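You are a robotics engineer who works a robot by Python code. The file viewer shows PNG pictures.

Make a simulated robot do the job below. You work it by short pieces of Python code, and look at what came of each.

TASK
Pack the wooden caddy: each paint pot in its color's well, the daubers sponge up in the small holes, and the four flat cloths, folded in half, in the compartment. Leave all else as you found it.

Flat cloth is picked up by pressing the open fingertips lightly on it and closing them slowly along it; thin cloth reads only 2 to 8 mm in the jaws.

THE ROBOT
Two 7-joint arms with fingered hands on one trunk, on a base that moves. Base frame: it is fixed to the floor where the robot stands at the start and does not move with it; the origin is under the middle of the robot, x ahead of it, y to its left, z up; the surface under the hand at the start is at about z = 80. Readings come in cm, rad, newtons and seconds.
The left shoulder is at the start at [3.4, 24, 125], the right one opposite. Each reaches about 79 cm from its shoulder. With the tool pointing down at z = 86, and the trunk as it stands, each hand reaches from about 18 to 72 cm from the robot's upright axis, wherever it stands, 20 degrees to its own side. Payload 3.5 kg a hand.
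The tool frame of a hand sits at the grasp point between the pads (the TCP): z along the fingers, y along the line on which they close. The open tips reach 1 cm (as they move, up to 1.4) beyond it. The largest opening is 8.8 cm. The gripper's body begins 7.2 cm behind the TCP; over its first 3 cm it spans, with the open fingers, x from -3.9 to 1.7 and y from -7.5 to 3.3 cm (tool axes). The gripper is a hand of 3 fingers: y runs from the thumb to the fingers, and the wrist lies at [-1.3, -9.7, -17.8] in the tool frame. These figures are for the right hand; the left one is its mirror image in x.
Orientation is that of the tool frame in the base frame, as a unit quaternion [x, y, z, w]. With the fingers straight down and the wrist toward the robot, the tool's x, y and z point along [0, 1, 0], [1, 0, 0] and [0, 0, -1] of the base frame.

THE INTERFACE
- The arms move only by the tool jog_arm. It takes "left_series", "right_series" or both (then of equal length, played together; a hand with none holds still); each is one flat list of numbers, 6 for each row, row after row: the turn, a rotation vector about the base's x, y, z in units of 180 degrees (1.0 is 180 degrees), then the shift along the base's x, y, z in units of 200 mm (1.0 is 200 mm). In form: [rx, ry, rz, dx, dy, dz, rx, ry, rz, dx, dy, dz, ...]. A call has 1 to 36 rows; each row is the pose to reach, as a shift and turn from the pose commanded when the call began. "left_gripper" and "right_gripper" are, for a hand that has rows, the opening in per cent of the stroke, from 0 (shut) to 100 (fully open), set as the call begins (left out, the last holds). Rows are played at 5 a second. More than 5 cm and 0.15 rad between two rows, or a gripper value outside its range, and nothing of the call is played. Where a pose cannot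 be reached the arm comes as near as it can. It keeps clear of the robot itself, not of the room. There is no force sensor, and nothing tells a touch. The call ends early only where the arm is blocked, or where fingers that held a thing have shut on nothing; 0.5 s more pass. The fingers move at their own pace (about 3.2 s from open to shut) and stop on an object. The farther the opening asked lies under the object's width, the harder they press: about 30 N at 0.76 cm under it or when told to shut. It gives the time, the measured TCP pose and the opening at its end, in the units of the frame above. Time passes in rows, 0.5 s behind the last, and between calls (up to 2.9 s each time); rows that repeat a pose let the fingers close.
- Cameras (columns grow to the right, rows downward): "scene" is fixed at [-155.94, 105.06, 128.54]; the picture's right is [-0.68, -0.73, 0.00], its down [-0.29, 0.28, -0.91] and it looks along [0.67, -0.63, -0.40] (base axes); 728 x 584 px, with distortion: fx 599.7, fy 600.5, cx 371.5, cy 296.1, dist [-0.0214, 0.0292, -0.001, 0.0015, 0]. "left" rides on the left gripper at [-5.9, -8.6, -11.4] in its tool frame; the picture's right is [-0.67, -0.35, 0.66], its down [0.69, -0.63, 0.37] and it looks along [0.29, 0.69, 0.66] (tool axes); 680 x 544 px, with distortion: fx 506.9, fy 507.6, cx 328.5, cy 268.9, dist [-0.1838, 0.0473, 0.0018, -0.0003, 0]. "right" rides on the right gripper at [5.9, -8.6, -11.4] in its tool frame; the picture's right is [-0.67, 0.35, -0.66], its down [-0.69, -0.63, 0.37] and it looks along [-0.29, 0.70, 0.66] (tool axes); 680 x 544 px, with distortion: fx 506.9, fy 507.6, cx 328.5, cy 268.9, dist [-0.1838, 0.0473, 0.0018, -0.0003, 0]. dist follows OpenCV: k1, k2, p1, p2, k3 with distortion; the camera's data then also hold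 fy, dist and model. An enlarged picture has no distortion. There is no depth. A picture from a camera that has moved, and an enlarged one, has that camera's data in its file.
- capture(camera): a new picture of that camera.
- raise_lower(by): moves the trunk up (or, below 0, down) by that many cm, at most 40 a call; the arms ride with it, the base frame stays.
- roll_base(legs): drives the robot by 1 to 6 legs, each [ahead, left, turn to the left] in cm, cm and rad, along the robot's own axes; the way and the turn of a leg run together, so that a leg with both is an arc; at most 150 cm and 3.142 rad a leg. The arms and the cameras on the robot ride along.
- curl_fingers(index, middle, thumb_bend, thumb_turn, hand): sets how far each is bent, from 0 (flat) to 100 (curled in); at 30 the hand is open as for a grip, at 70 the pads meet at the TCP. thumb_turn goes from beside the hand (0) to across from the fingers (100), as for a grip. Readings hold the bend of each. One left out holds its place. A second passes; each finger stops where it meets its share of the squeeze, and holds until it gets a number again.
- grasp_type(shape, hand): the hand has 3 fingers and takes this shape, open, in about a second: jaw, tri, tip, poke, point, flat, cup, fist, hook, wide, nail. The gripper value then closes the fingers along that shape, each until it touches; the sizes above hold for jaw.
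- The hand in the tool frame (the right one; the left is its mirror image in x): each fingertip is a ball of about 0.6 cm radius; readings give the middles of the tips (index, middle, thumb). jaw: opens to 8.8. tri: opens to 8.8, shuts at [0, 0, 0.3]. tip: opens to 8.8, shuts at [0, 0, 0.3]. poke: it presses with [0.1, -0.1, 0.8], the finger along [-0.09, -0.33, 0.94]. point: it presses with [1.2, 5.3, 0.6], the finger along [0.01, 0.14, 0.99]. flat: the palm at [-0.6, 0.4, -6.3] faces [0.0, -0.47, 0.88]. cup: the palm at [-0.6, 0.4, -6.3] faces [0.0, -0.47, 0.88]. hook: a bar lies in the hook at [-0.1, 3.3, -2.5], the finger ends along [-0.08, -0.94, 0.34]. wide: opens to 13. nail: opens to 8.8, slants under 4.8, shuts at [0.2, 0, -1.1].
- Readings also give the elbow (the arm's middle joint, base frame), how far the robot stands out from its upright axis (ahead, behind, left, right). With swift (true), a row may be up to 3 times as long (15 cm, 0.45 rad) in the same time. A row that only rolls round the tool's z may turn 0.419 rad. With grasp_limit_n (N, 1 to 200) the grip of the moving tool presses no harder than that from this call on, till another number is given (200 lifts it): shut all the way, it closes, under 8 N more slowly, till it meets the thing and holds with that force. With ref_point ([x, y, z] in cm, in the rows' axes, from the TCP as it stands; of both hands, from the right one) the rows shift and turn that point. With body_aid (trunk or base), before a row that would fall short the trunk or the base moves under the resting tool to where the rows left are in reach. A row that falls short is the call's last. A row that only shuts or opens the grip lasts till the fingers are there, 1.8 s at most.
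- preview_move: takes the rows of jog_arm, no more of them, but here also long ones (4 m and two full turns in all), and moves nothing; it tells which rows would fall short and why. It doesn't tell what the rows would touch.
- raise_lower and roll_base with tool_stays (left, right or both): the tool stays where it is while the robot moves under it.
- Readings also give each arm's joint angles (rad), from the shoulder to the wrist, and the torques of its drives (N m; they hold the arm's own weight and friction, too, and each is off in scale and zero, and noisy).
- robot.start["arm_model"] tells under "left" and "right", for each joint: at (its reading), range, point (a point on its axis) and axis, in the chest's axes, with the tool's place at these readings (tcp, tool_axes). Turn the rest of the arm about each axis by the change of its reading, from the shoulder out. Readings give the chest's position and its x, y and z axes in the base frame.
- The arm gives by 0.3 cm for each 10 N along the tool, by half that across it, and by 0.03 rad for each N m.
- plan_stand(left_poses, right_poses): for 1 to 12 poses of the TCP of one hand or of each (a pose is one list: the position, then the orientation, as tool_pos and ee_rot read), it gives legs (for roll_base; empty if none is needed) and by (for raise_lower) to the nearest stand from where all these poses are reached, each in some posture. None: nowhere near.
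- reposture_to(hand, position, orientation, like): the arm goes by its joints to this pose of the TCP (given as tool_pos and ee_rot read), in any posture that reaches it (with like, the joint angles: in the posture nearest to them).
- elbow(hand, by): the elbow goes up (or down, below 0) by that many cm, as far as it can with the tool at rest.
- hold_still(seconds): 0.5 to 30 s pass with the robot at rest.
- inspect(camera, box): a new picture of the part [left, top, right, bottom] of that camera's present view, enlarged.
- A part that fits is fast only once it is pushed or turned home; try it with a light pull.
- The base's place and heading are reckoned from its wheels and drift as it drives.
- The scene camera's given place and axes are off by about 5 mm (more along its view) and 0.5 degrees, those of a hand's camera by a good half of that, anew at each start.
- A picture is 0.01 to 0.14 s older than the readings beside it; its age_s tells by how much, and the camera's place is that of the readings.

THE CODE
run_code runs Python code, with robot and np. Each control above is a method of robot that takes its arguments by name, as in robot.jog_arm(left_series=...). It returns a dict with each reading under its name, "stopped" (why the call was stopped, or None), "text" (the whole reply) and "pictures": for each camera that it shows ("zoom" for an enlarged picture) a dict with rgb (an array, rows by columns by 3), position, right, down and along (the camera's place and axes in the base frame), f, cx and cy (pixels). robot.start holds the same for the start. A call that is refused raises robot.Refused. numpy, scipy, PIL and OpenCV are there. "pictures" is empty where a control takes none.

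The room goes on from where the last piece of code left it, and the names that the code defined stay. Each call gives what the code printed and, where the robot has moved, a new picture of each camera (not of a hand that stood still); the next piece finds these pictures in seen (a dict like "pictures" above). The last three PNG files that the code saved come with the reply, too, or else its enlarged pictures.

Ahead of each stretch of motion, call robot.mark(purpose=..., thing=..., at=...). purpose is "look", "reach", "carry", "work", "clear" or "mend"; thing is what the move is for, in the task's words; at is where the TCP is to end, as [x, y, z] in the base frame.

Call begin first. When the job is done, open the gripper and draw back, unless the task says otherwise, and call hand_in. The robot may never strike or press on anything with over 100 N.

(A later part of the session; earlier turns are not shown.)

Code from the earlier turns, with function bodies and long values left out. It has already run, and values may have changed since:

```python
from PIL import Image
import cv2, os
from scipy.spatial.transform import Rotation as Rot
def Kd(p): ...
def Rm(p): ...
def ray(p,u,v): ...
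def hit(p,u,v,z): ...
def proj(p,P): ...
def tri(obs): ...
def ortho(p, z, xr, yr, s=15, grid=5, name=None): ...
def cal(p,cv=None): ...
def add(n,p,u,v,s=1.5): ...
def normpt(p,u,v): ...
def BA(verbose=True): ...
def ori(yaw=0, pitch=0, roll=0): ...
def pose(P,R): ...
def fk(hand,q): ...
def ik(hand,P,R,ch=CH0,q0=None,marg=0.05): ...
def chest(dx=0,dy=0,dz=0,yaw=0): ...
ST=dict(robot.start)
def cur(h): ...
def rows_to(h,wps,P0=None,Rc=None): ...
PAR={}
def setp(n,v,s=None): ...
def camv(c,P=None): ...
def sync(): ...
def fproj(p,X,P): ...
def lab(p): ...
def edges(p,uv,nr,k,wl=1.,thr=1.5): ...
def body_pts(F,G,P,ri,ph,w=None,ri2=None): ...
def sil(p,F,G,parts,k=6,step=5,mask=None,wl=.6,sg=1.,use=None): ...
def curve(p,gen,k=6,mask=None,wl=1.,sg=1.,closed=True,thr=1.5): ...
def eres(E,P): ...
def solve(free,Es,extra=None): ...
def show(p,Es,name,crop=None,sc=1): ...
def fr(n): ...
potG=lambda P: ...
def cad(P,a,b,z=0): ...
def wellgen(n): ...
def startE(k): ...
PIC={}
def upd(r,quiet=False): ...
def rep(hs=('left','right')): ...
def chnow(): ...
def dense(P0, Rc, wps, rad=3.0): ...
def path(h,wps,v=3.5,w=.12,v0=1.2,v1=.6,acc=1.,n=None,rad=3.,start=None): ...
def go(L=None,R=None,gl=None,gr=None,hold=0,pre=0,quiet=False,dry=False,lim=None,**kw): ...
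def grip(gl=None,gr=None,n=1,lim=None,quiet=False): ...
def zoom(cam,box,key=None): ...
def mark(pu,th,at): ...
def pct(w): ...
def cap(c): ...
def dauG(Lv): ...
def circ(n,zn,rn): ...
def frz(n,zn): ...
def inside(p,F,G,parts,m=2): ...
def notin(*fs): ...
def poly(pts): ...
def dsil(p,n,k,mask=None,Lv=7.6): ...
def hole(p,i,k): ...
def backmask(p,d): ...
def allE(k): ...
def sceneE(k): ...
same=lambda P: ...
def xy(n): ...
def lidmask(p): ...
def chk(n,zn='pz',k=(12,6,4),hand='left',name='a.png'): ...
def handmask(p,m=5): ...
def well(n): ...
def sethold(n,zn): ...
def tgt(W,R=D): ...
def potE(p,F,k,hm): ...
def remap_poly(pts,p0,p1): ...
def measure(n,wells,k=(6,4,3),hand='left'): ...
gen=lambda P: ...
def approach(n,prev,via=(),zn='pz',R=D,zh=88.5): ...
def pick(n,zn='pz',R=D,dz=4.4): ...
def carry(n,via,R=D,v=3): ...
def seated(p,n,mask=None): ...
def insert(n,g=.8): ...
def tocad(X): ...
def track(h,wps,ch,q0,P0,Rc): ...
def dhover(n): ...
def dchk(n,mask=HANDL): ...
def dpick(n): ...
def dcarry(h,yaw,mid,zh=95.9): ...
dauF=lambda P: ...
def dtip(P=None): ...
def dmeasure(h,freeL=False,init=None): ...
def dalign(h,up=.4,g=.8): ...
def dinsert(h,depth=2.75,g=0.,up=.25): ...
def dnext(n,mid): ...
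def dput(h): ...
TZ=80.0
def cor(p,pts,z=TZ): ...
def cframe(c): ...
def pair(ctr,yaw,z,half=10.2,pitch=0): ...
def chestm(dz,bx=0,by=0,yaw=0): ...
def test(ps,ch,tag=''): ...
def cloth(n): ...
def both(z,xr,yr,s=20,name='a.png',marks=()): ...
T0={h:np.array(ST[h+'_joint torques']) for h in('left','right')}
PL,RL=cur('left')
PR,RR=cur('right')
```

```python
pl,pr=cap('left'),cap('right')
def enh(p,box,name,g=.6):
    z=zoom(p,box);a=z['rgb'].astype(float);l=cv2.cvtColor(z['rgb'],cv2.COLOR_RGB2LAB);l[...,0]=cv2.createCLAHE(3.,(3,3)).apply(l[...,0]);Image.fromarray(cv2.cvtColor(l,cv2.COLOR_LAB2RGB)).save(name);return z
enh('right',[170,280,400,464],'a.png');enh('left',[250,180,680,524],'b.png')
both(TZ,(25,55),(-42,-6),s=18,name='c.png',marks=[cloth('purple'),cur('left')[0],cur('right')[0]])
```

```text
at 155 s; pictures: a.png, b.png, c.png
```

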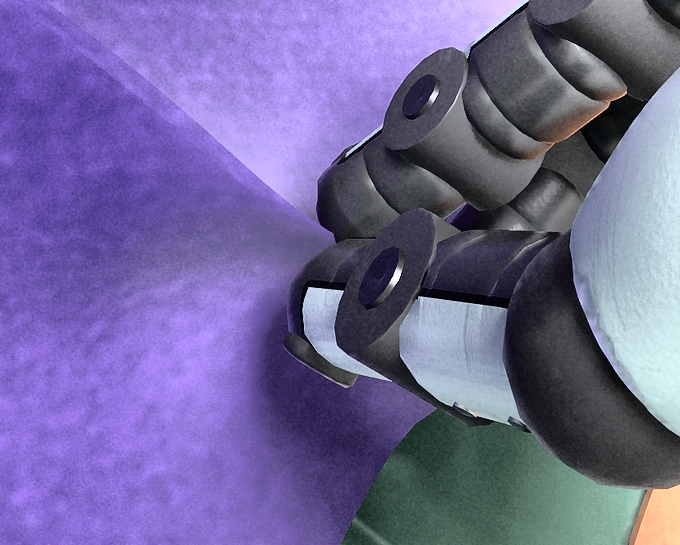

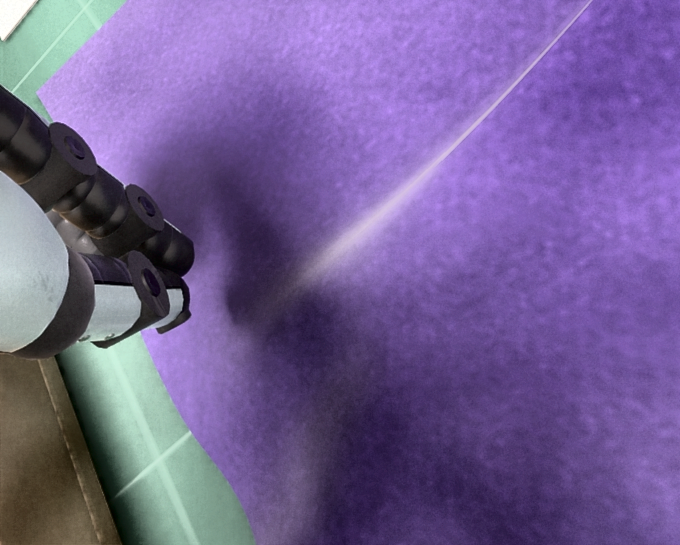

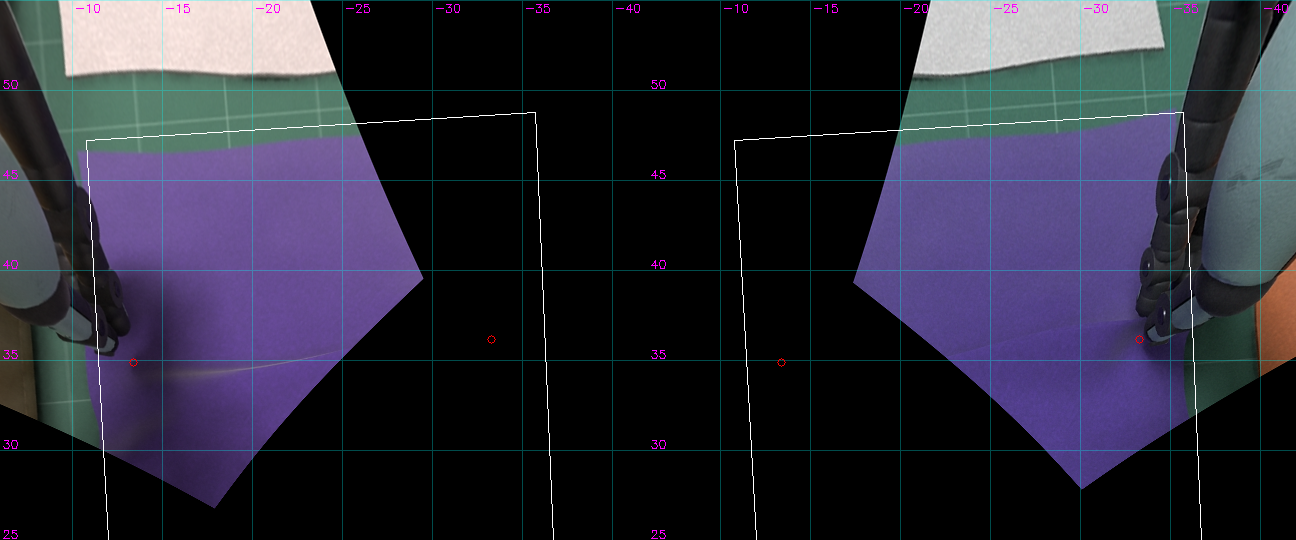

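```python
mark('mend','purple cloth',[34.6,-13.8,81])
grip(gl=pct(8.0),n=3,lim=200,quiet=True);print(ST['left_gripper_width'],ST['left_fingertips'],ST['time_s'])
RL=ori(3.2,.7)
go(L=[((34.6,-13.8,80.88),RL)],v=.9,v0=.4,v1=.2,acc=.3);print(ST['left_fingertips'])
p0=cap('left')
grip(gl=pct(5.0),quiet=True);rep(['left']);print(ST['left_fingertips'])
p1=cap('left')
Image.fromarray(np.hstack([ortho(cal(p),TZ,(25,52),(-30,-6),s=25) for p in (p0,p1)])).save('a.png');Image.fromarray(p0['rgb']).save('b.png')
```

```text
8.05 [[-0.5, 4.51, 0.38], [0.96, 4.68, 0.28], [-0.07, -4.62, 0.27]] 156.2
left [ 34.6  -13.76  81.  ] ypr [3.1 0.9 0.1] w 8.05 elbow [13.6, 12.6, 106.4] q [ 0.96  0.01 -1.27  1.08  0.63 -1.48  1.92]
right [ 36.13 -33.31  83.15] ypr [ 3.3  0.3 -0. ] w 0.0 elbow [4.6, -51.3, 110.5] q [ 0.57  0.99 -0.94  1.68  0.75 -0.97  1.22]
t 157.5 chest [-14.39, -5.11, 124.91] [0.9988, 0.0015, -0.0486] base [-12.94, -5.11, 0.006] [-32.4, 13.0]
[[-0.5, 4.51, 0.38], [0.91, 4.56, 0.32], [0.06, -4.54, 0.12]]
left [ 34.7  -13.79  80.89] ypr [3.1 0.9 0.1] w 2.7 elbow [13.6, 12.6, 106.4] q [ 0.96  0.   -1.27  1.08  0.63 -1.48  1.92]
t 158.8 chest [-14.29, -5.12, 124.9] [0.9988, 0.0015, -0.0495] base [-12.94, -5.11, 0.006] [-32.4, 13.0]
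[[-0.4, 1.14, -0.02], [1.04, 2.01, 0.15], [-0.26, -0.2, -0.4]]
at 159 s; pictures: scene, left, a.png, b.png
```

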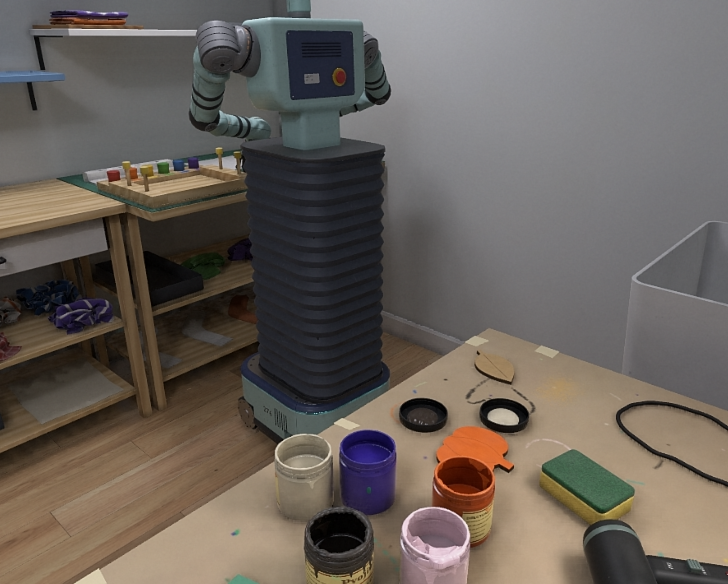

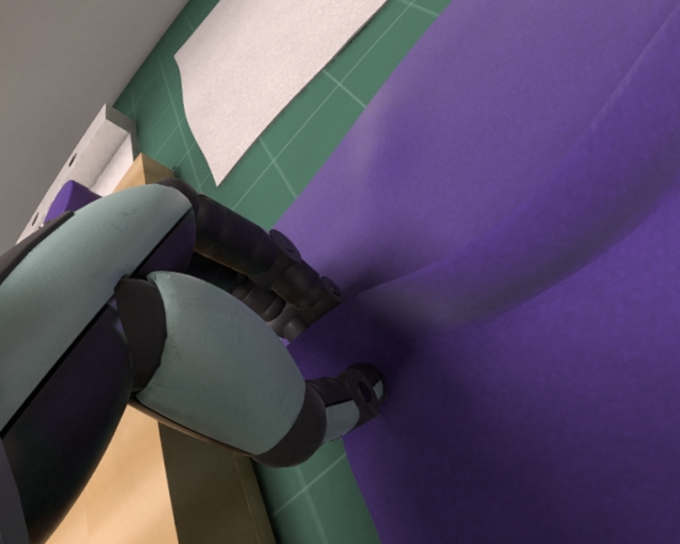

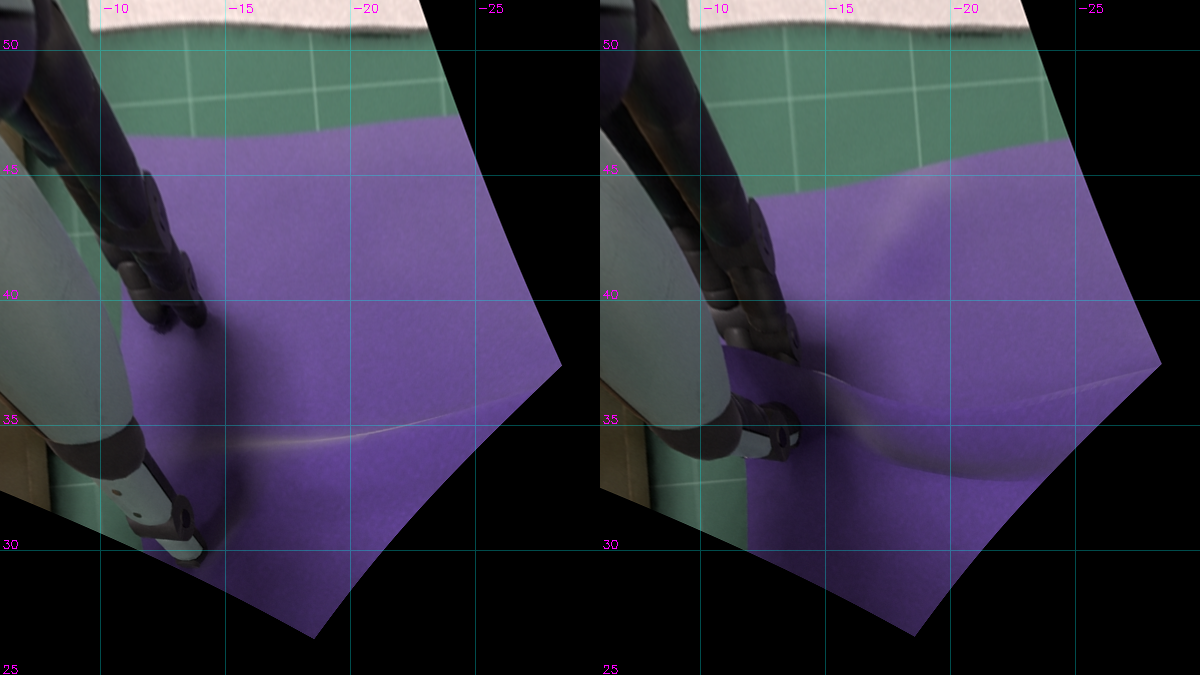

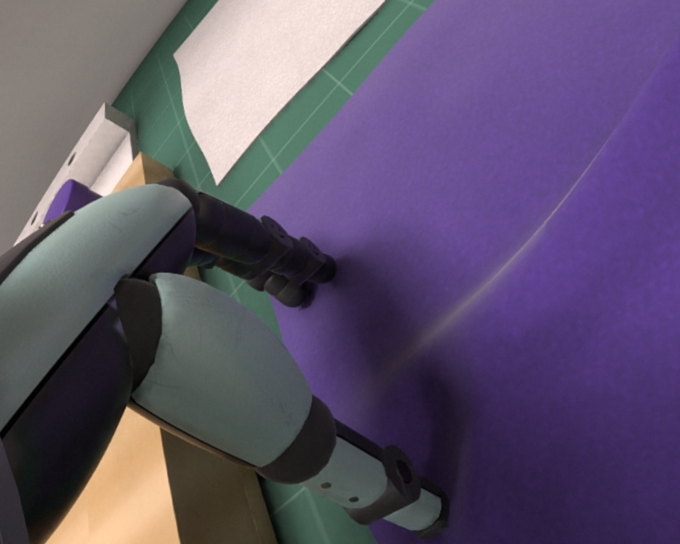

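```python
grip(gl=0,quiet=True);rep(['left']);print(ST['left_fingertips'],ST['left_bend'])
enh('left',[250,230,560,478],'a.png');cap('right');Image.fromarray(PIC['right']['rgb']).save('b.png')
```

```text
left [ 34.6  -13.84  81.02] ypr [ 3.1  1.1 -0.1] w 1.01 elbow [13.6, 12.6, 106.4] q [ 0.96  0.   -1.27  1.08  0.63 -1.48  1.92]
t 160.2 chest [-14.41, -5.12, 124.91] [0.9988, 0.0014, -0.0485] base [-12.94, -5.11, 0.006] [-32.4, 13.0]
[[-0.49, 0.96, 0.2], [0.9, 0.8, 0.04], [-0.05, -0.36, -0.09]] [70.0, 70.0, 67.0, 100.0]
at 160 s; pictures: scene, left, a.png, b.png
```

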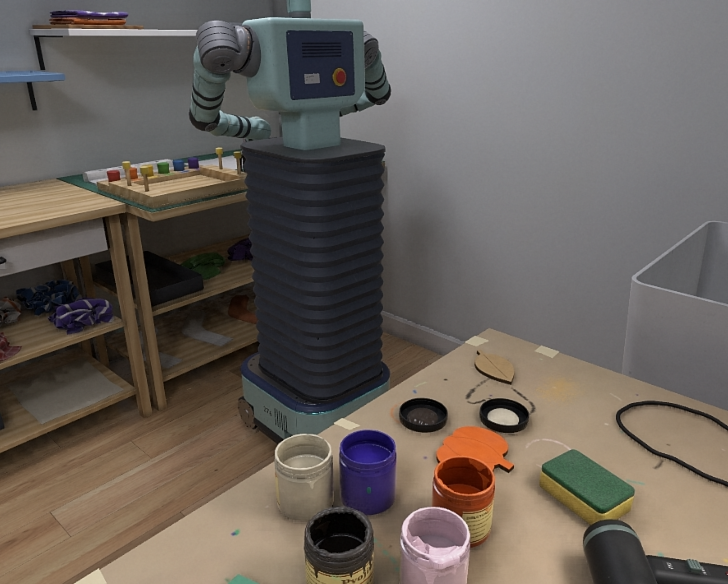

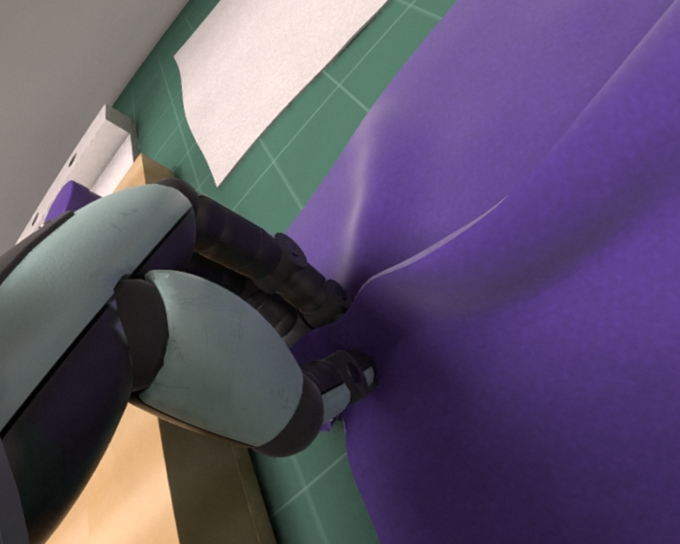

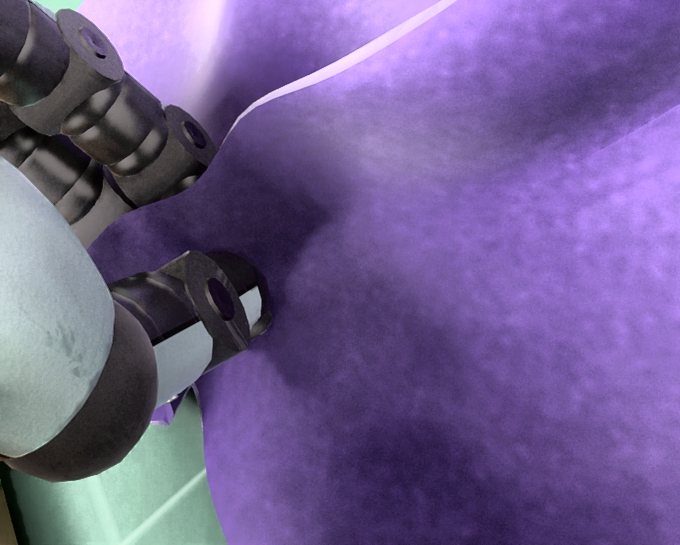

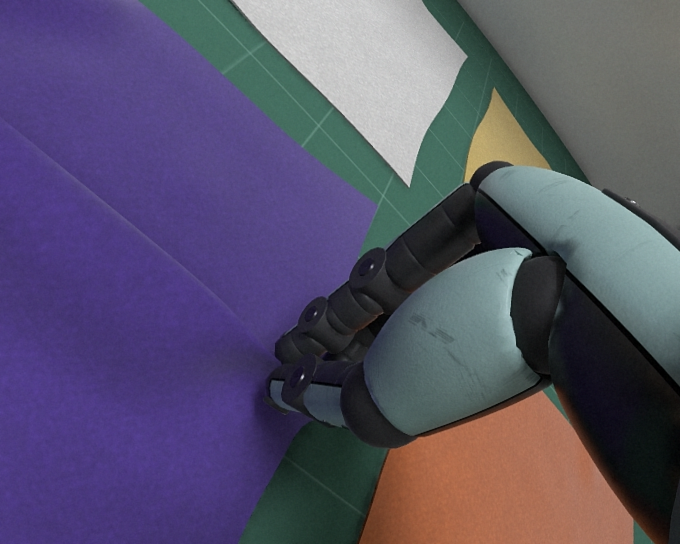

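```python
mark('mend','purple cloth',[36.0,-33.0,81])
grip(gr=pct(8.0),n=3,lim=200,quiet=True);print(ST['right_gripper_width'],ST['right_fingertips'],ST['time_s'])
p0=cap('right')
Image.fromarray(ortho(cal(p0),TZ,(25,52),(-42,-18),s=25)).save('a.png')
```

```text
7.99 [[0.44, 4.58, 0.35], [-0.92, 4.59, 0.43], [-0.07, -4.57, 0.18]] 161.8
at 162 s; pictures: scene, right, left, a.png
```

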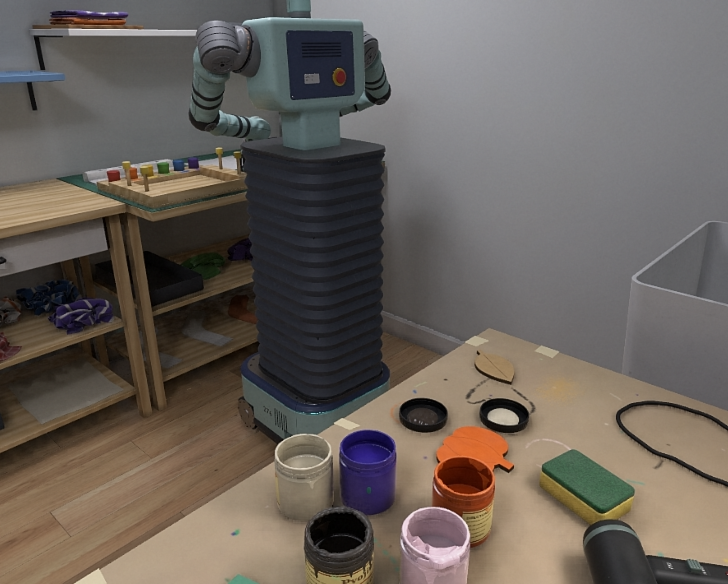

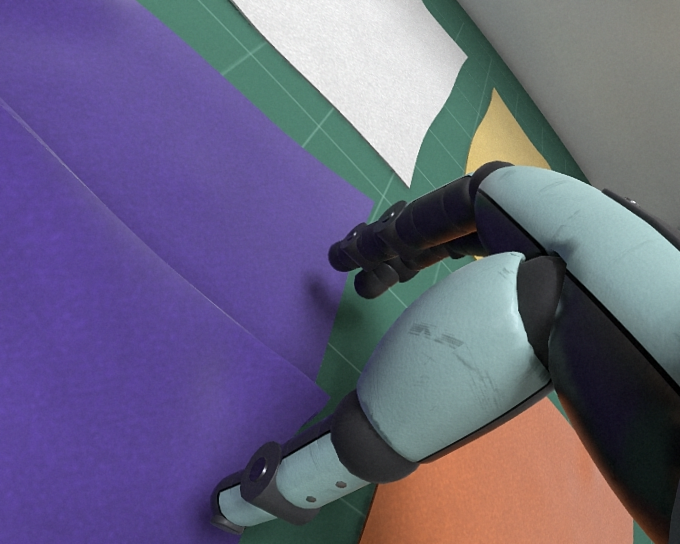

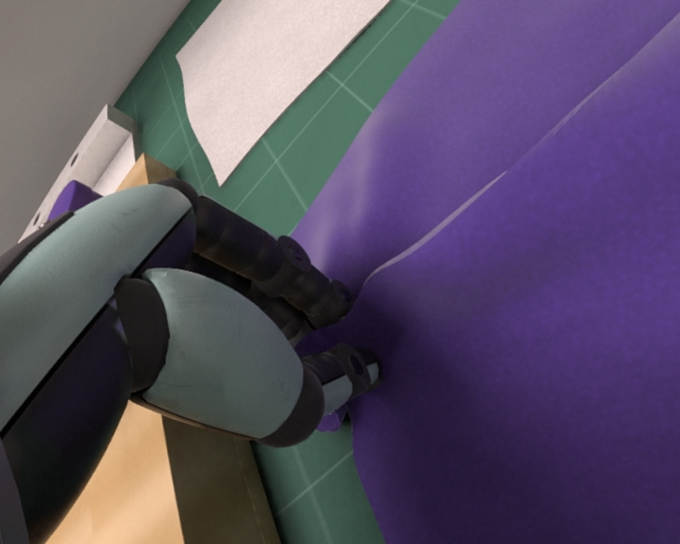

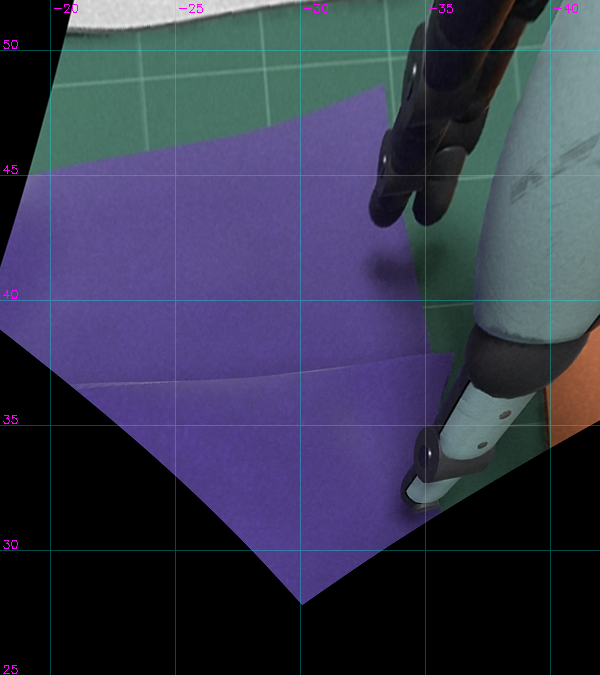

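```python
RR=ori(5,.4)
go(R=[((36.2,-32.2,80.92),RR)],v=.9,v0=.4,v1=.2,acc=.3,quiet=True);rep(['right'])
grip(gr=pct(5.0),quiet=True);print(ST['right_gripper_width'],ST['right_fingertips'])
p1=cap('right');Image.fromarray(p1['rgb']).save('a.png')
grip(gr=0,quiet=True);rep(['right']);print(ST['right_fingertips'])
```

```text
right [ 36.15 -32.28  81.03] ypr [ 4.9  0.5 -0.2] w 7.97 elbow [4.8, -50.3, 109.2] q [ 0.56  0.94 -0.96  1.62  0.7  -0.92  1.18]
t 163.3 chest [-14.49, -5.05, 124.91] [0.9989, 0.0014, -0.0478] base [-12.94, -5.11, 0.006] [-32.4, 13.0]
2.05 [[0.43, 1.21, 0.23], [-0.9, 1.41, 0.09], [0.2, 0.08, -0.24]]
right [ 36.16 -32.18  81.06] ypr [ 5.1  0.2 -0.1] w 0.88 elbow [4.9, -50.2, 109.2] q [ 0.56  0.94 -0.96  1.62  0.71 -0.92  1.18]
t 166.0 chest [-14.48, -5.0, 124.9] [0.9989, 0.0015, -0.0478] base [-12.94, -5.11, 0.006] [-32.4, 13.0]
[[0.52, 0.93, 0.22], [-0.99, 0.92, 0.24], [0.12, -0.32, -0.02]]
at 166 s; pictures: scene, right, a.png
```

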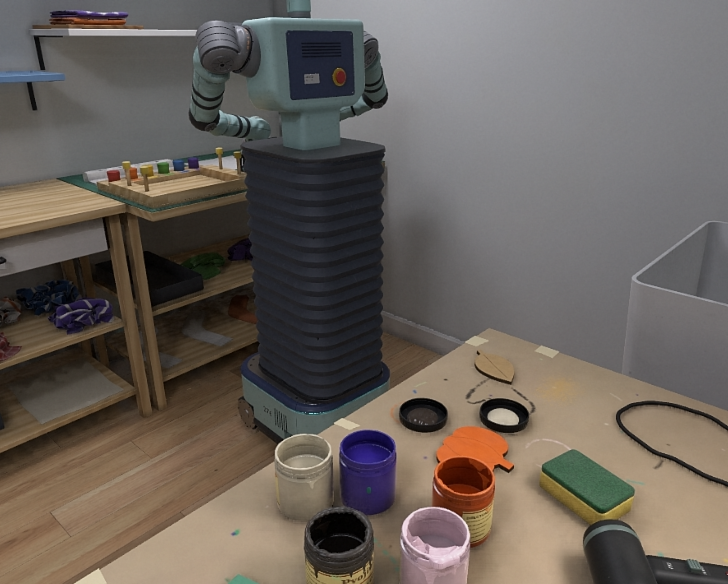

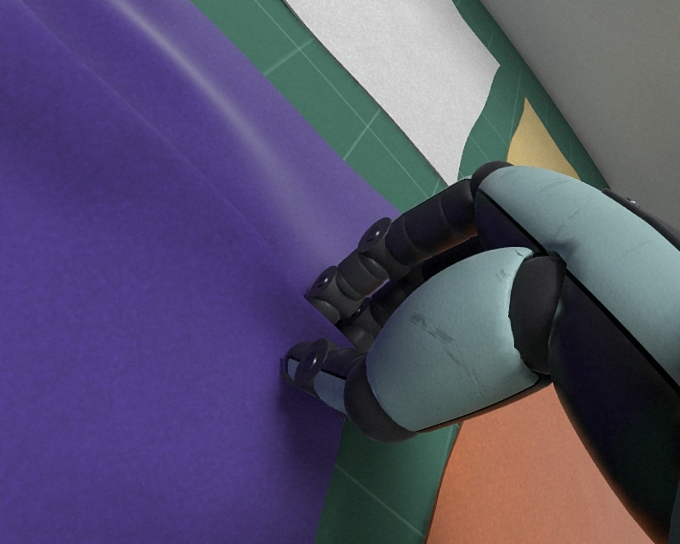

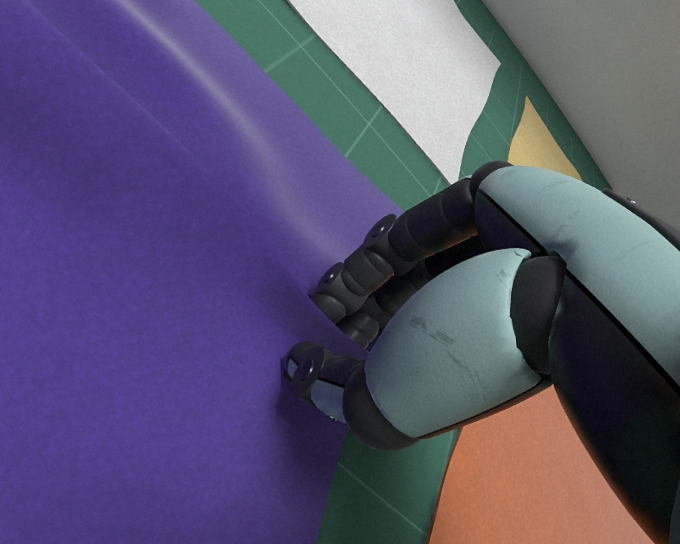

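```python
PL,RL=cur('left');PR,RR=cur('right')
c=(PL+PR)/2;cy=PAR['c.yaw']
a=pair(c,cy,88,9.45);b=pair(c+[5,0,0],cy,101,9.5)
mark('carry','purple cloth',b[0][0])
go(L=[(*a[0],4),b[0]],R=[(*a[1],4),b[1]],v=2,v0=.6,acc=.5)
print(ST['left_fingertips'],ST['right_fingertips'])
```

```text
left [ 39.67 -13.56 100.75] ypr [ 3.9  0.2 -0. ] w 0.25 elbow [18.4, 13.2, 113.9] q [ 1.21  0.09 -0.94  1.31  1.03 -1.96  1.88]
right [ 41.16 -32.55 100.83] ypr [ 4.1  0.2 -0.1] w 0.22 elbow [8.8, -52.4, 119.4] q [ 0.9   1.14 -0.87  1.8   1.26 -1.29  1.18]
t 169.4 chest [-14.29, -5.13, 124.96] [0.9988, 0.0015, -0.0492] base [-12.94, -5.11, 0.006] [-32.4, 13.0]
[[-0.62, 0.92, 0.32], [0.86, 0.62, 0.23], [-0.28, -0.24, -0.02]] [[0.46, 1.0, 0.29], [-1.09, 0.68, 0.35], [0.06, -0.43, 0.13]]
at 169 s; pictures: scene, right, left
```

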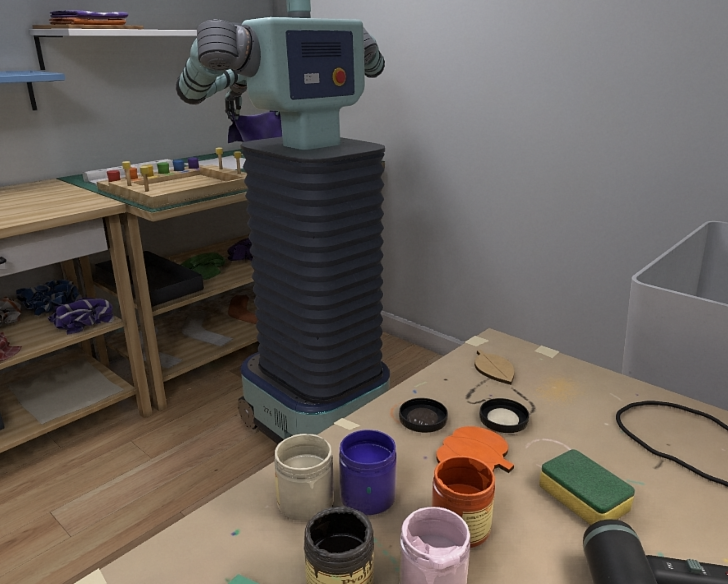

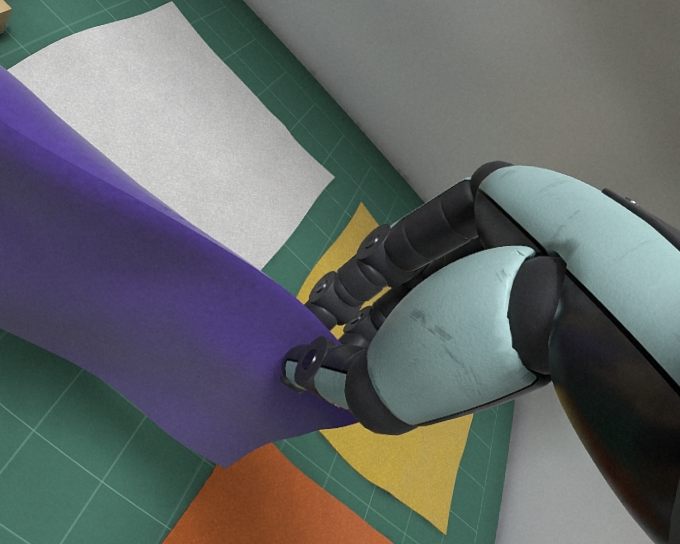

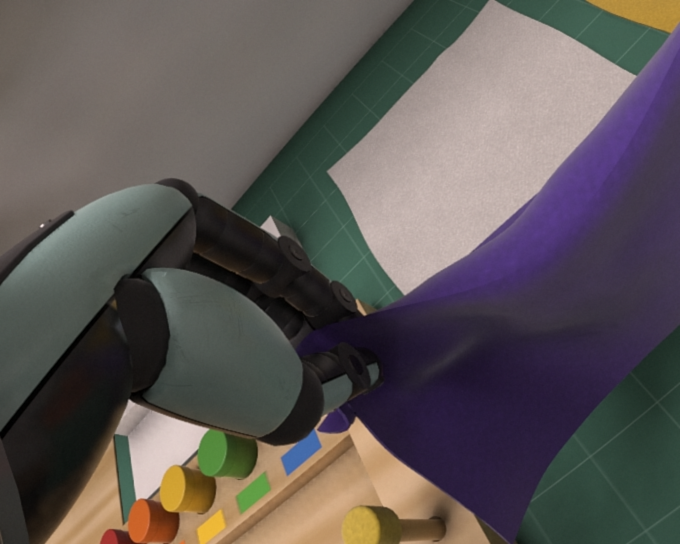

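```python
pl,pr=cap('left'),cap('right')
Sx=zoom('scene',[200,85,300,165])
print(tri([(cal(pl),517,548),(cal(Sx),205,425)]))
for x in (36,38,40,42):
    p=cal(pr);d=ray(p,224,467);print('R corner',(p['position']+d*(x-p['position'][0])/d[0]).round(1))
for x in (36,38,40):
    p=cal(pl);d=ray(p,517,548);print('L corner',(p['position']+d*(x-p['position'][0])/d[0]).round(1))
```

```text
(array([ 35.50615259, -10.07856717,  91.97727783]), [2.39, 2.39])
R corner [ 36.  -31.1 102.7]
R corner [ 38.  -33.1  98. ]
R corner [ 40.  -35.1  93.2]
R corner [ 42.  -37.   88.5]
L corner [36.  -6.8 77.8]
L corner [38.  -1.  62.5]
L corner [40.   4.8 47.1]
at 170 s; pictures: 322_zoom.png
```

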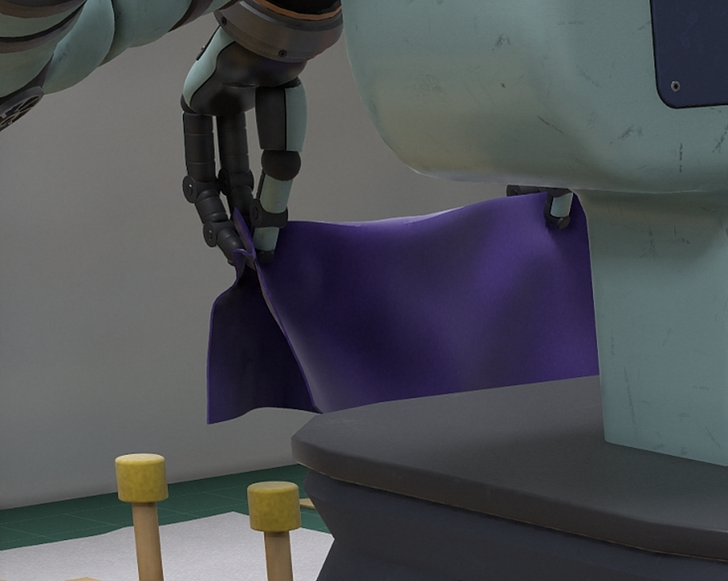

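```python
HALF=9.5
def cp(a,z,pitch=0,b=-9.35,half=None): return pair(cad(PAR,a,b),PAR['c.yaw'],z,half or HALF,pitch)
def go2(ps,**kw):
    # ps: list of (pairpose, corner radius); both hands share one timing
    ms=[((p[0][0]+p[1][0])/2,p[0][1],r) for p,r in ps];hv=[(p[0][0]-p[1][0])/2 for p,r in ps]
    (PL,RL),(PR,RR)=cur('left'),cur('right');m0=(PL+PR)/2;h0=(PL-PR)/2
    g={k:kw.pop(k) for k in ['gl','gr','lim','dry','quiet','pre','hold'] if k in kw}
    pa=path('left',ms,start=(m0,RL),**kw);pts,par,sl=dense(m0,RL,ms,3.);H=np.array([h0]+hv);Lr=[];Rr=[];j=0
    for P,R in pa:
        j+=int(np.argmin(np.linalg.norm(pts[j:]-P,axis=1)));t=par[j];h=np.array([np.interp(t,np.arange(len(H)),H[:,i]) for i in range(3)])
        dR=Rot.from_rotvec((RR*RL.inv()).as_rotvec()*max(0,1-t));Lr.append((P+h,R));Rr.append((P-h,dR*R))
    Lr=[cur('left')]*g.get('pre',0)+Lr;Rr=[cur('right')]*g.get('pre',0)+Rr
    a=dict(left_series=rows_to('left',Lr),right_series=rows_to('right',Rr));pv=robot.preview_move(**a)['text']
    if g.get('dry') or 'fall short' in pv: print(len(Lr),'rows;',pv);return None
    if 'gl' in g: a['left_gripper']=float(g['gl']);a['right_gripper']=float(g['gr'])
    if 'lim' in g: a['grasp_limit_n']=g['lim']
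    return upd(robot.jog_arm(**a),g.get('quiet',False))
c=(cur('left')[0]+cur('right')[0])/2
way=[(pair(c+[-1,3,0],cy,104,HALF),2),(cp(-25,104,-5),6),(cp(-32.5,94,-15),1)]
go2(way+[(cp(-20.8,83.1,-35),1)],dry=True,v=4)
mark('carry','purple cloth',cp(-20.8,83.1,-35)[0][0])
go2(way,v=3,v0=.8,acc=.6)
Sx=zoom('scene',[110,110,260,230])
```

```text
19 rows; every row is in reach
left fingertips at the last pose, as now bent (base frame): [[30.8, 20.7, 82.3], [30.5, 22.1, 82.5], [30.0, 21.0, 83.2]]
right fingertips at the last pose, as now bent (base frame): [[32.1, 2.9, 82.4], [32.0, 1.3, 82.5], [31.2, 2.4, 83.3]]
left [18.54 20.4  93.95] ypr [  4.4 -15.2   0. ] w 0.25 elbow [-4.3, 42.5, 106.6] q [ 0.17  0.94 -0.39  2.41  1.34 -2.06  1.66]
right [19.9   1.48 94.07] ypr [  3.9 -15.    0.1] w 0.22 elbow [19.4, -28.6, 114.8] q [ 1.23  0.3  -1.37  1.9   1.47 -2.01  2.4 ]
t 175.3 chest [-14.41, -4.79, 124.91] [0.9988, 0.0014, -0.0485] base [-12.94, -5.11, 0.006] [-32.4, 13.0]
at 176 s; pictures: scene, right, left, 326_zoom.png
```

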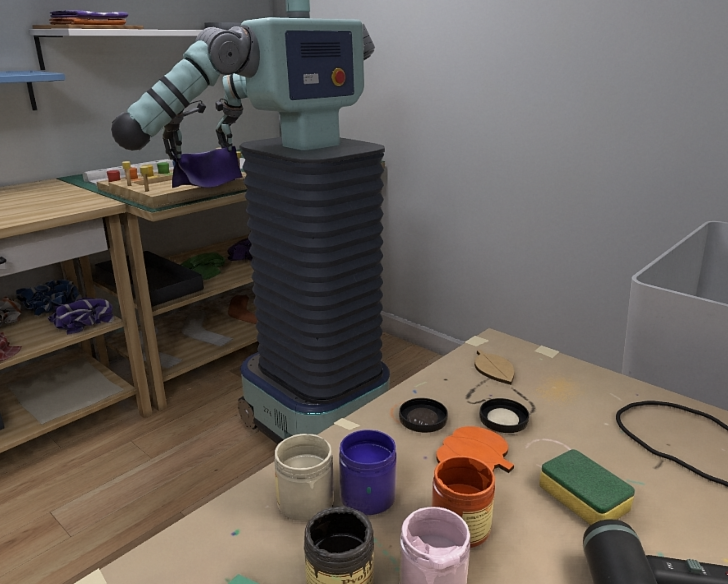

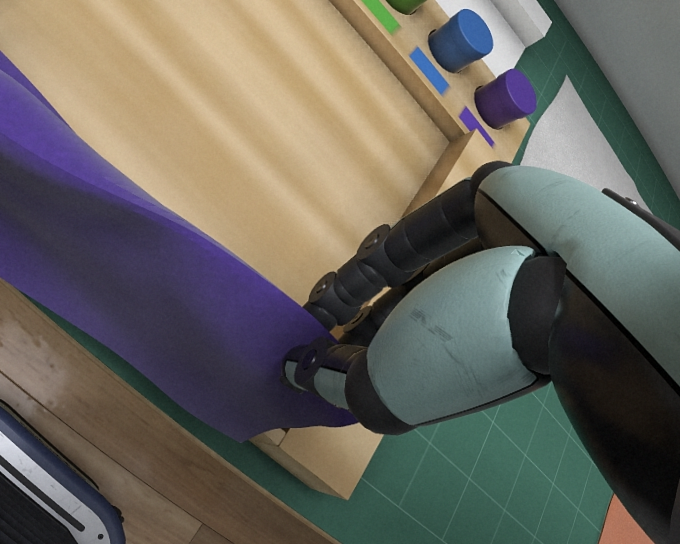

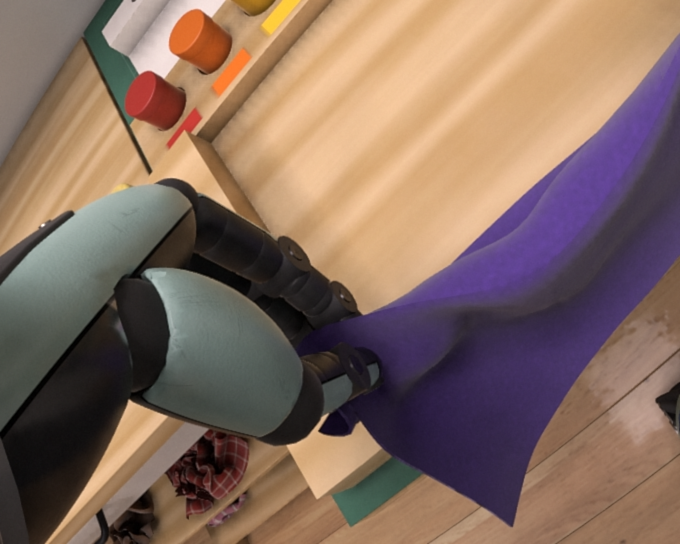

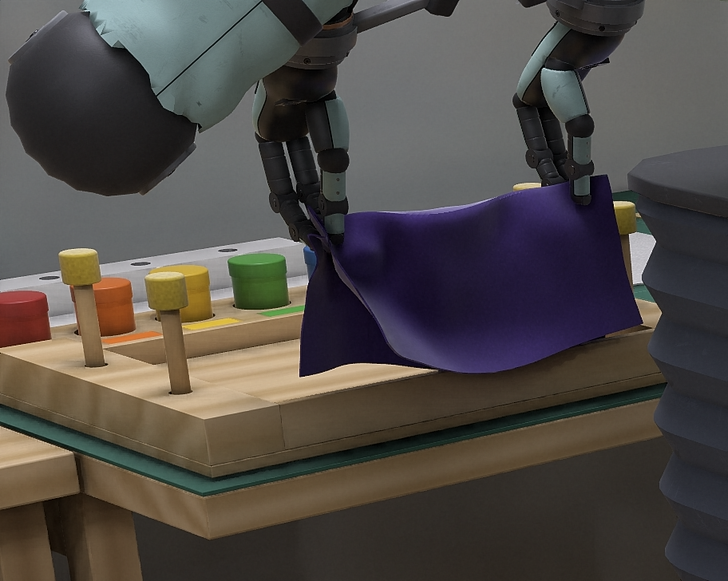

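```python
pl,pr=cap('left'),cap('right')
print(tocad(hit(cal(pl),185,132,83.95)).round(2),tocad(hit(cal(pr),475,129,83.95)).round(2),tocad(hit(cal(pr),348,500,83.95)).round(2),tocad(hit(cal(pl),319,499,83.95)).round(2))
mark('work','purple cloth',cp(-20.8,83.1,-35)[0][0])
go2([(cp(-31,90.6,-18),2),(cp(-25.5,85.4,-28),3),(cp(-20.8,83.1,-35),1)],v=1.3,v0=.7,v1=.5,acc=.4)
Sx=zoom('scene',[110,120,260,240])
```

```text
[-5.4   5.59 83.95] [ -5.26 -24.09  83.95] [-33.06 -29.42  83.95] [-33.2   10.53  83.95]
left [30.11 21.18 83.05] ypr [  3.9 -35.1  -0.1] w 0.24 elbow [6.0, 34.6, 104.4] q [ 0.53  0.65 -0.53  1.49  1.4  -1.92  1.2 ]
right [31.59  2.31 83.03] ypr [  4.5 -35.2  -0. ] w 0.22 elbow [16.6, -20.5, 111.5] q [ 1.16 -0.   -1.2   0.78  1.5  -1.56  1.38]
t 178.9 chest [-14.29, -4.76, 124.93] [0.9988, 0.0013, -0.0493] base [-12.94, -5.11, 0.006] [-32.4, 13.0]
at 179 s; pictures: scene, right, left, 332_zoom.png
```

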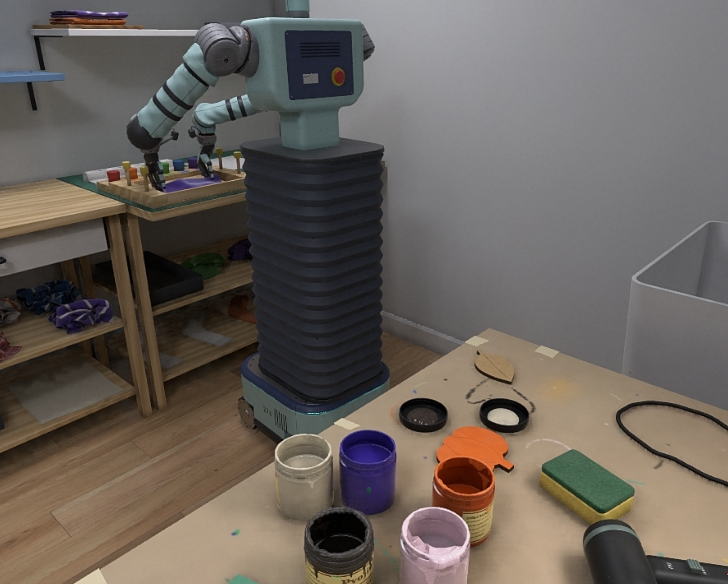

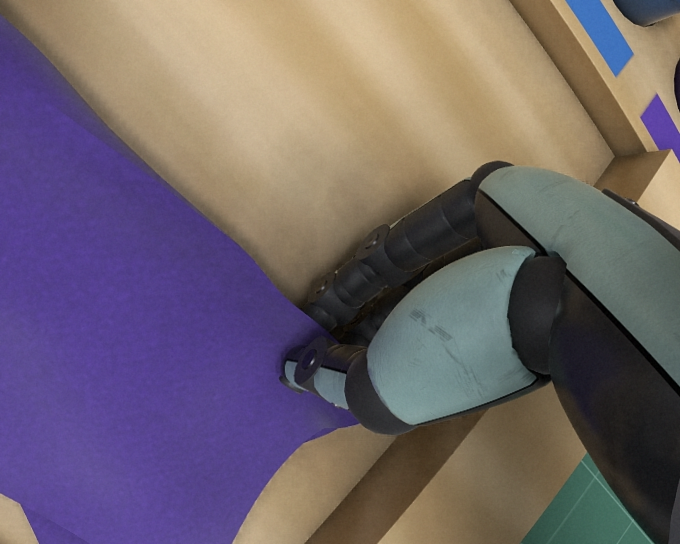

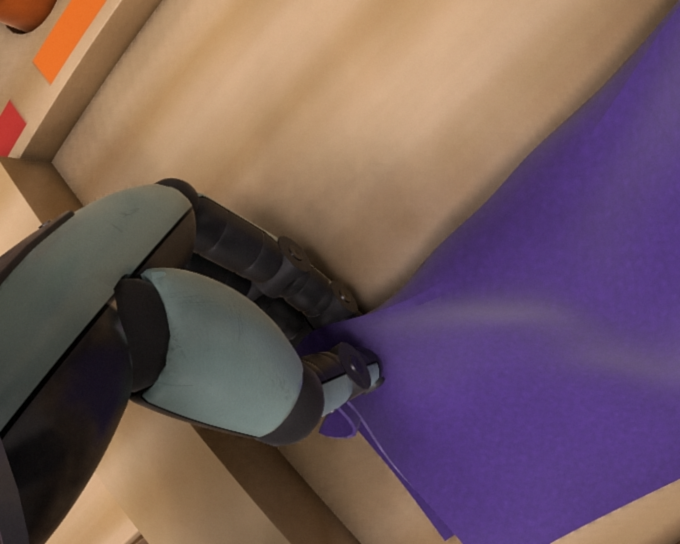

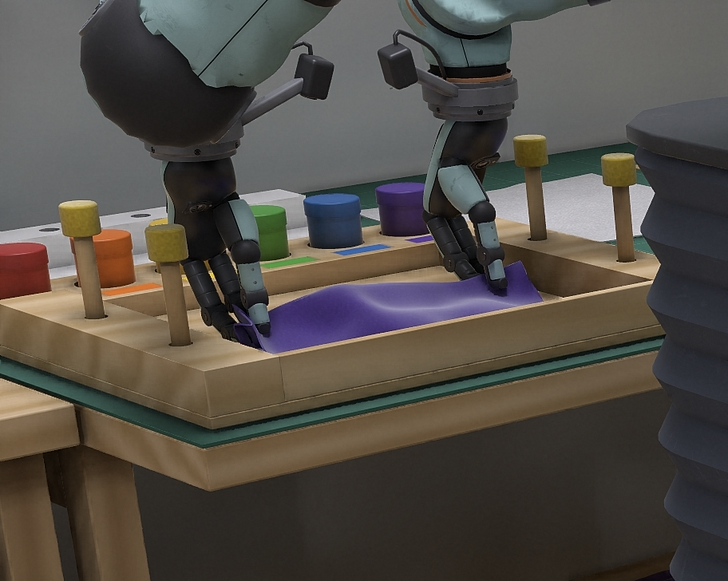

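```python
pl,pr=cap('left'),cap('right')
def COMP(): return cad(PAR,np.array([-32.3,-32.3,-5.35,-5.35]),np.array([5.35,-24.1,-24.1,5.35]))[:,:2]
both(81.4,(16,50),(-6,30),s=20,marks=[COMP(),cur('left')[0],cur('right')[0]])
```

```text
at 179 s; pictures: a.png
```

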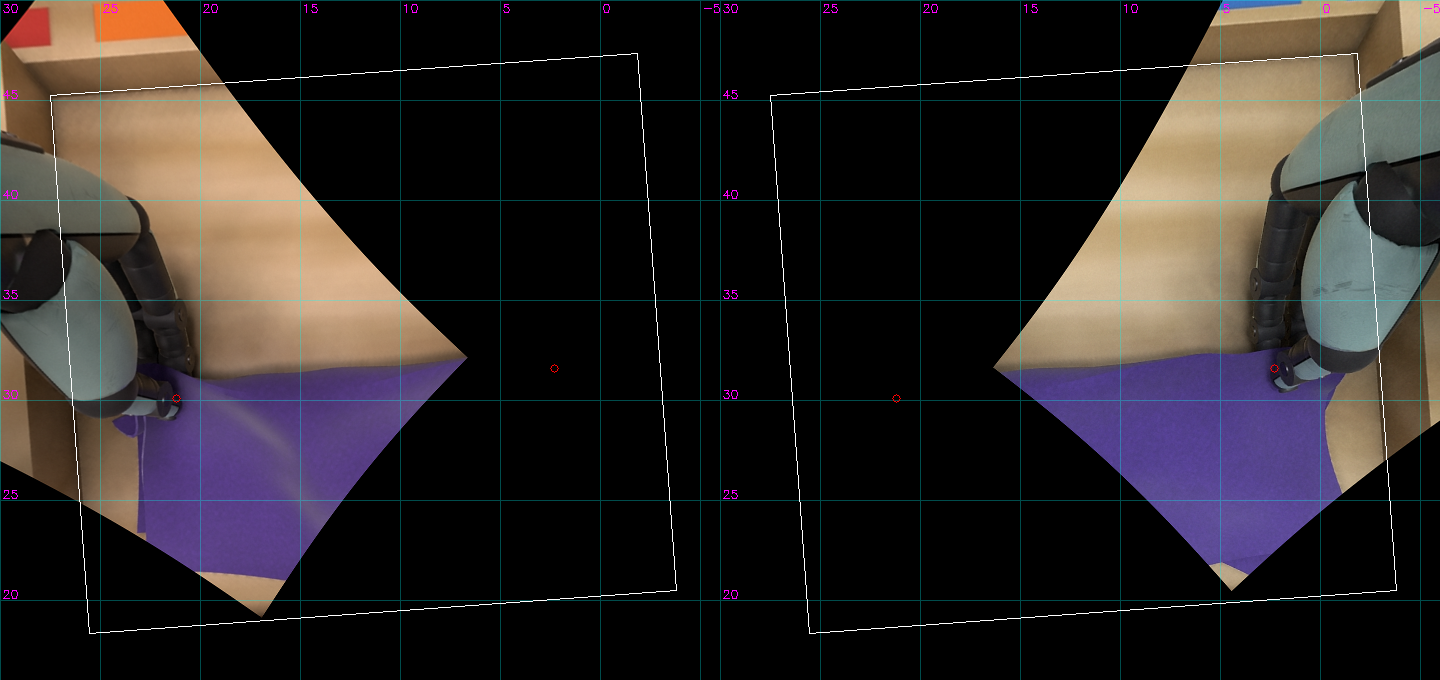

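```python
mark('clear','purple cloth',cp(-17,92,-10)[0][0])
go2([(cp(-20.8,83.35,-35),1)],gl=pct(2.8),gr=pct(2.8),n=4,quiet=True)
print(ST['left_gripper_width'],ST['right_gripper_width']);Image.fromarray(np.hstack([cap('left')['rgb'],cap('right')['rgb']])).save('b.png')
go2([(cp(-18,84.4,-28),1.5),(cp(-17,88,-18),2),(cp(-19,97,-5),1)],v=2,v0=.7,acc=.5)
Sx=zoom('scene',[110,120,260,240]);Image.fromarray(Sx['rgb']).save('c.png')
pl,pr=cap('left'),cap('right');both(81.4,(16,50),(-6,30),s=20,marks=[COMP()])
```

```text
2.84 2.86
left [31.95 21.31 97.03] ypr [ 4.7 -5.  -0.1] w 2.84 elbow [2.8, 39.5, 106.6] q [ 0.43  0.83 -0.37  2.08  1.2  -1.91  1.41]
right [33.35  2.42 97.11] ypr [ 4.2 -4.8 -0.1] w 2.86 elbow [20.0, -27.9, 116.5] q [ 1.28  0.29 -1.25  1.57  1.25 -1.81  2.  ]
t 182.5 chest [-14.35, -4.78, 124.95] [0.9988, 0.0013, -0.0487] base [-12.94, -5.11, 0.006] [-32.4, 13.0]
at 182 s; pictures: scene, right, left, b.png, c.png, a.png
```

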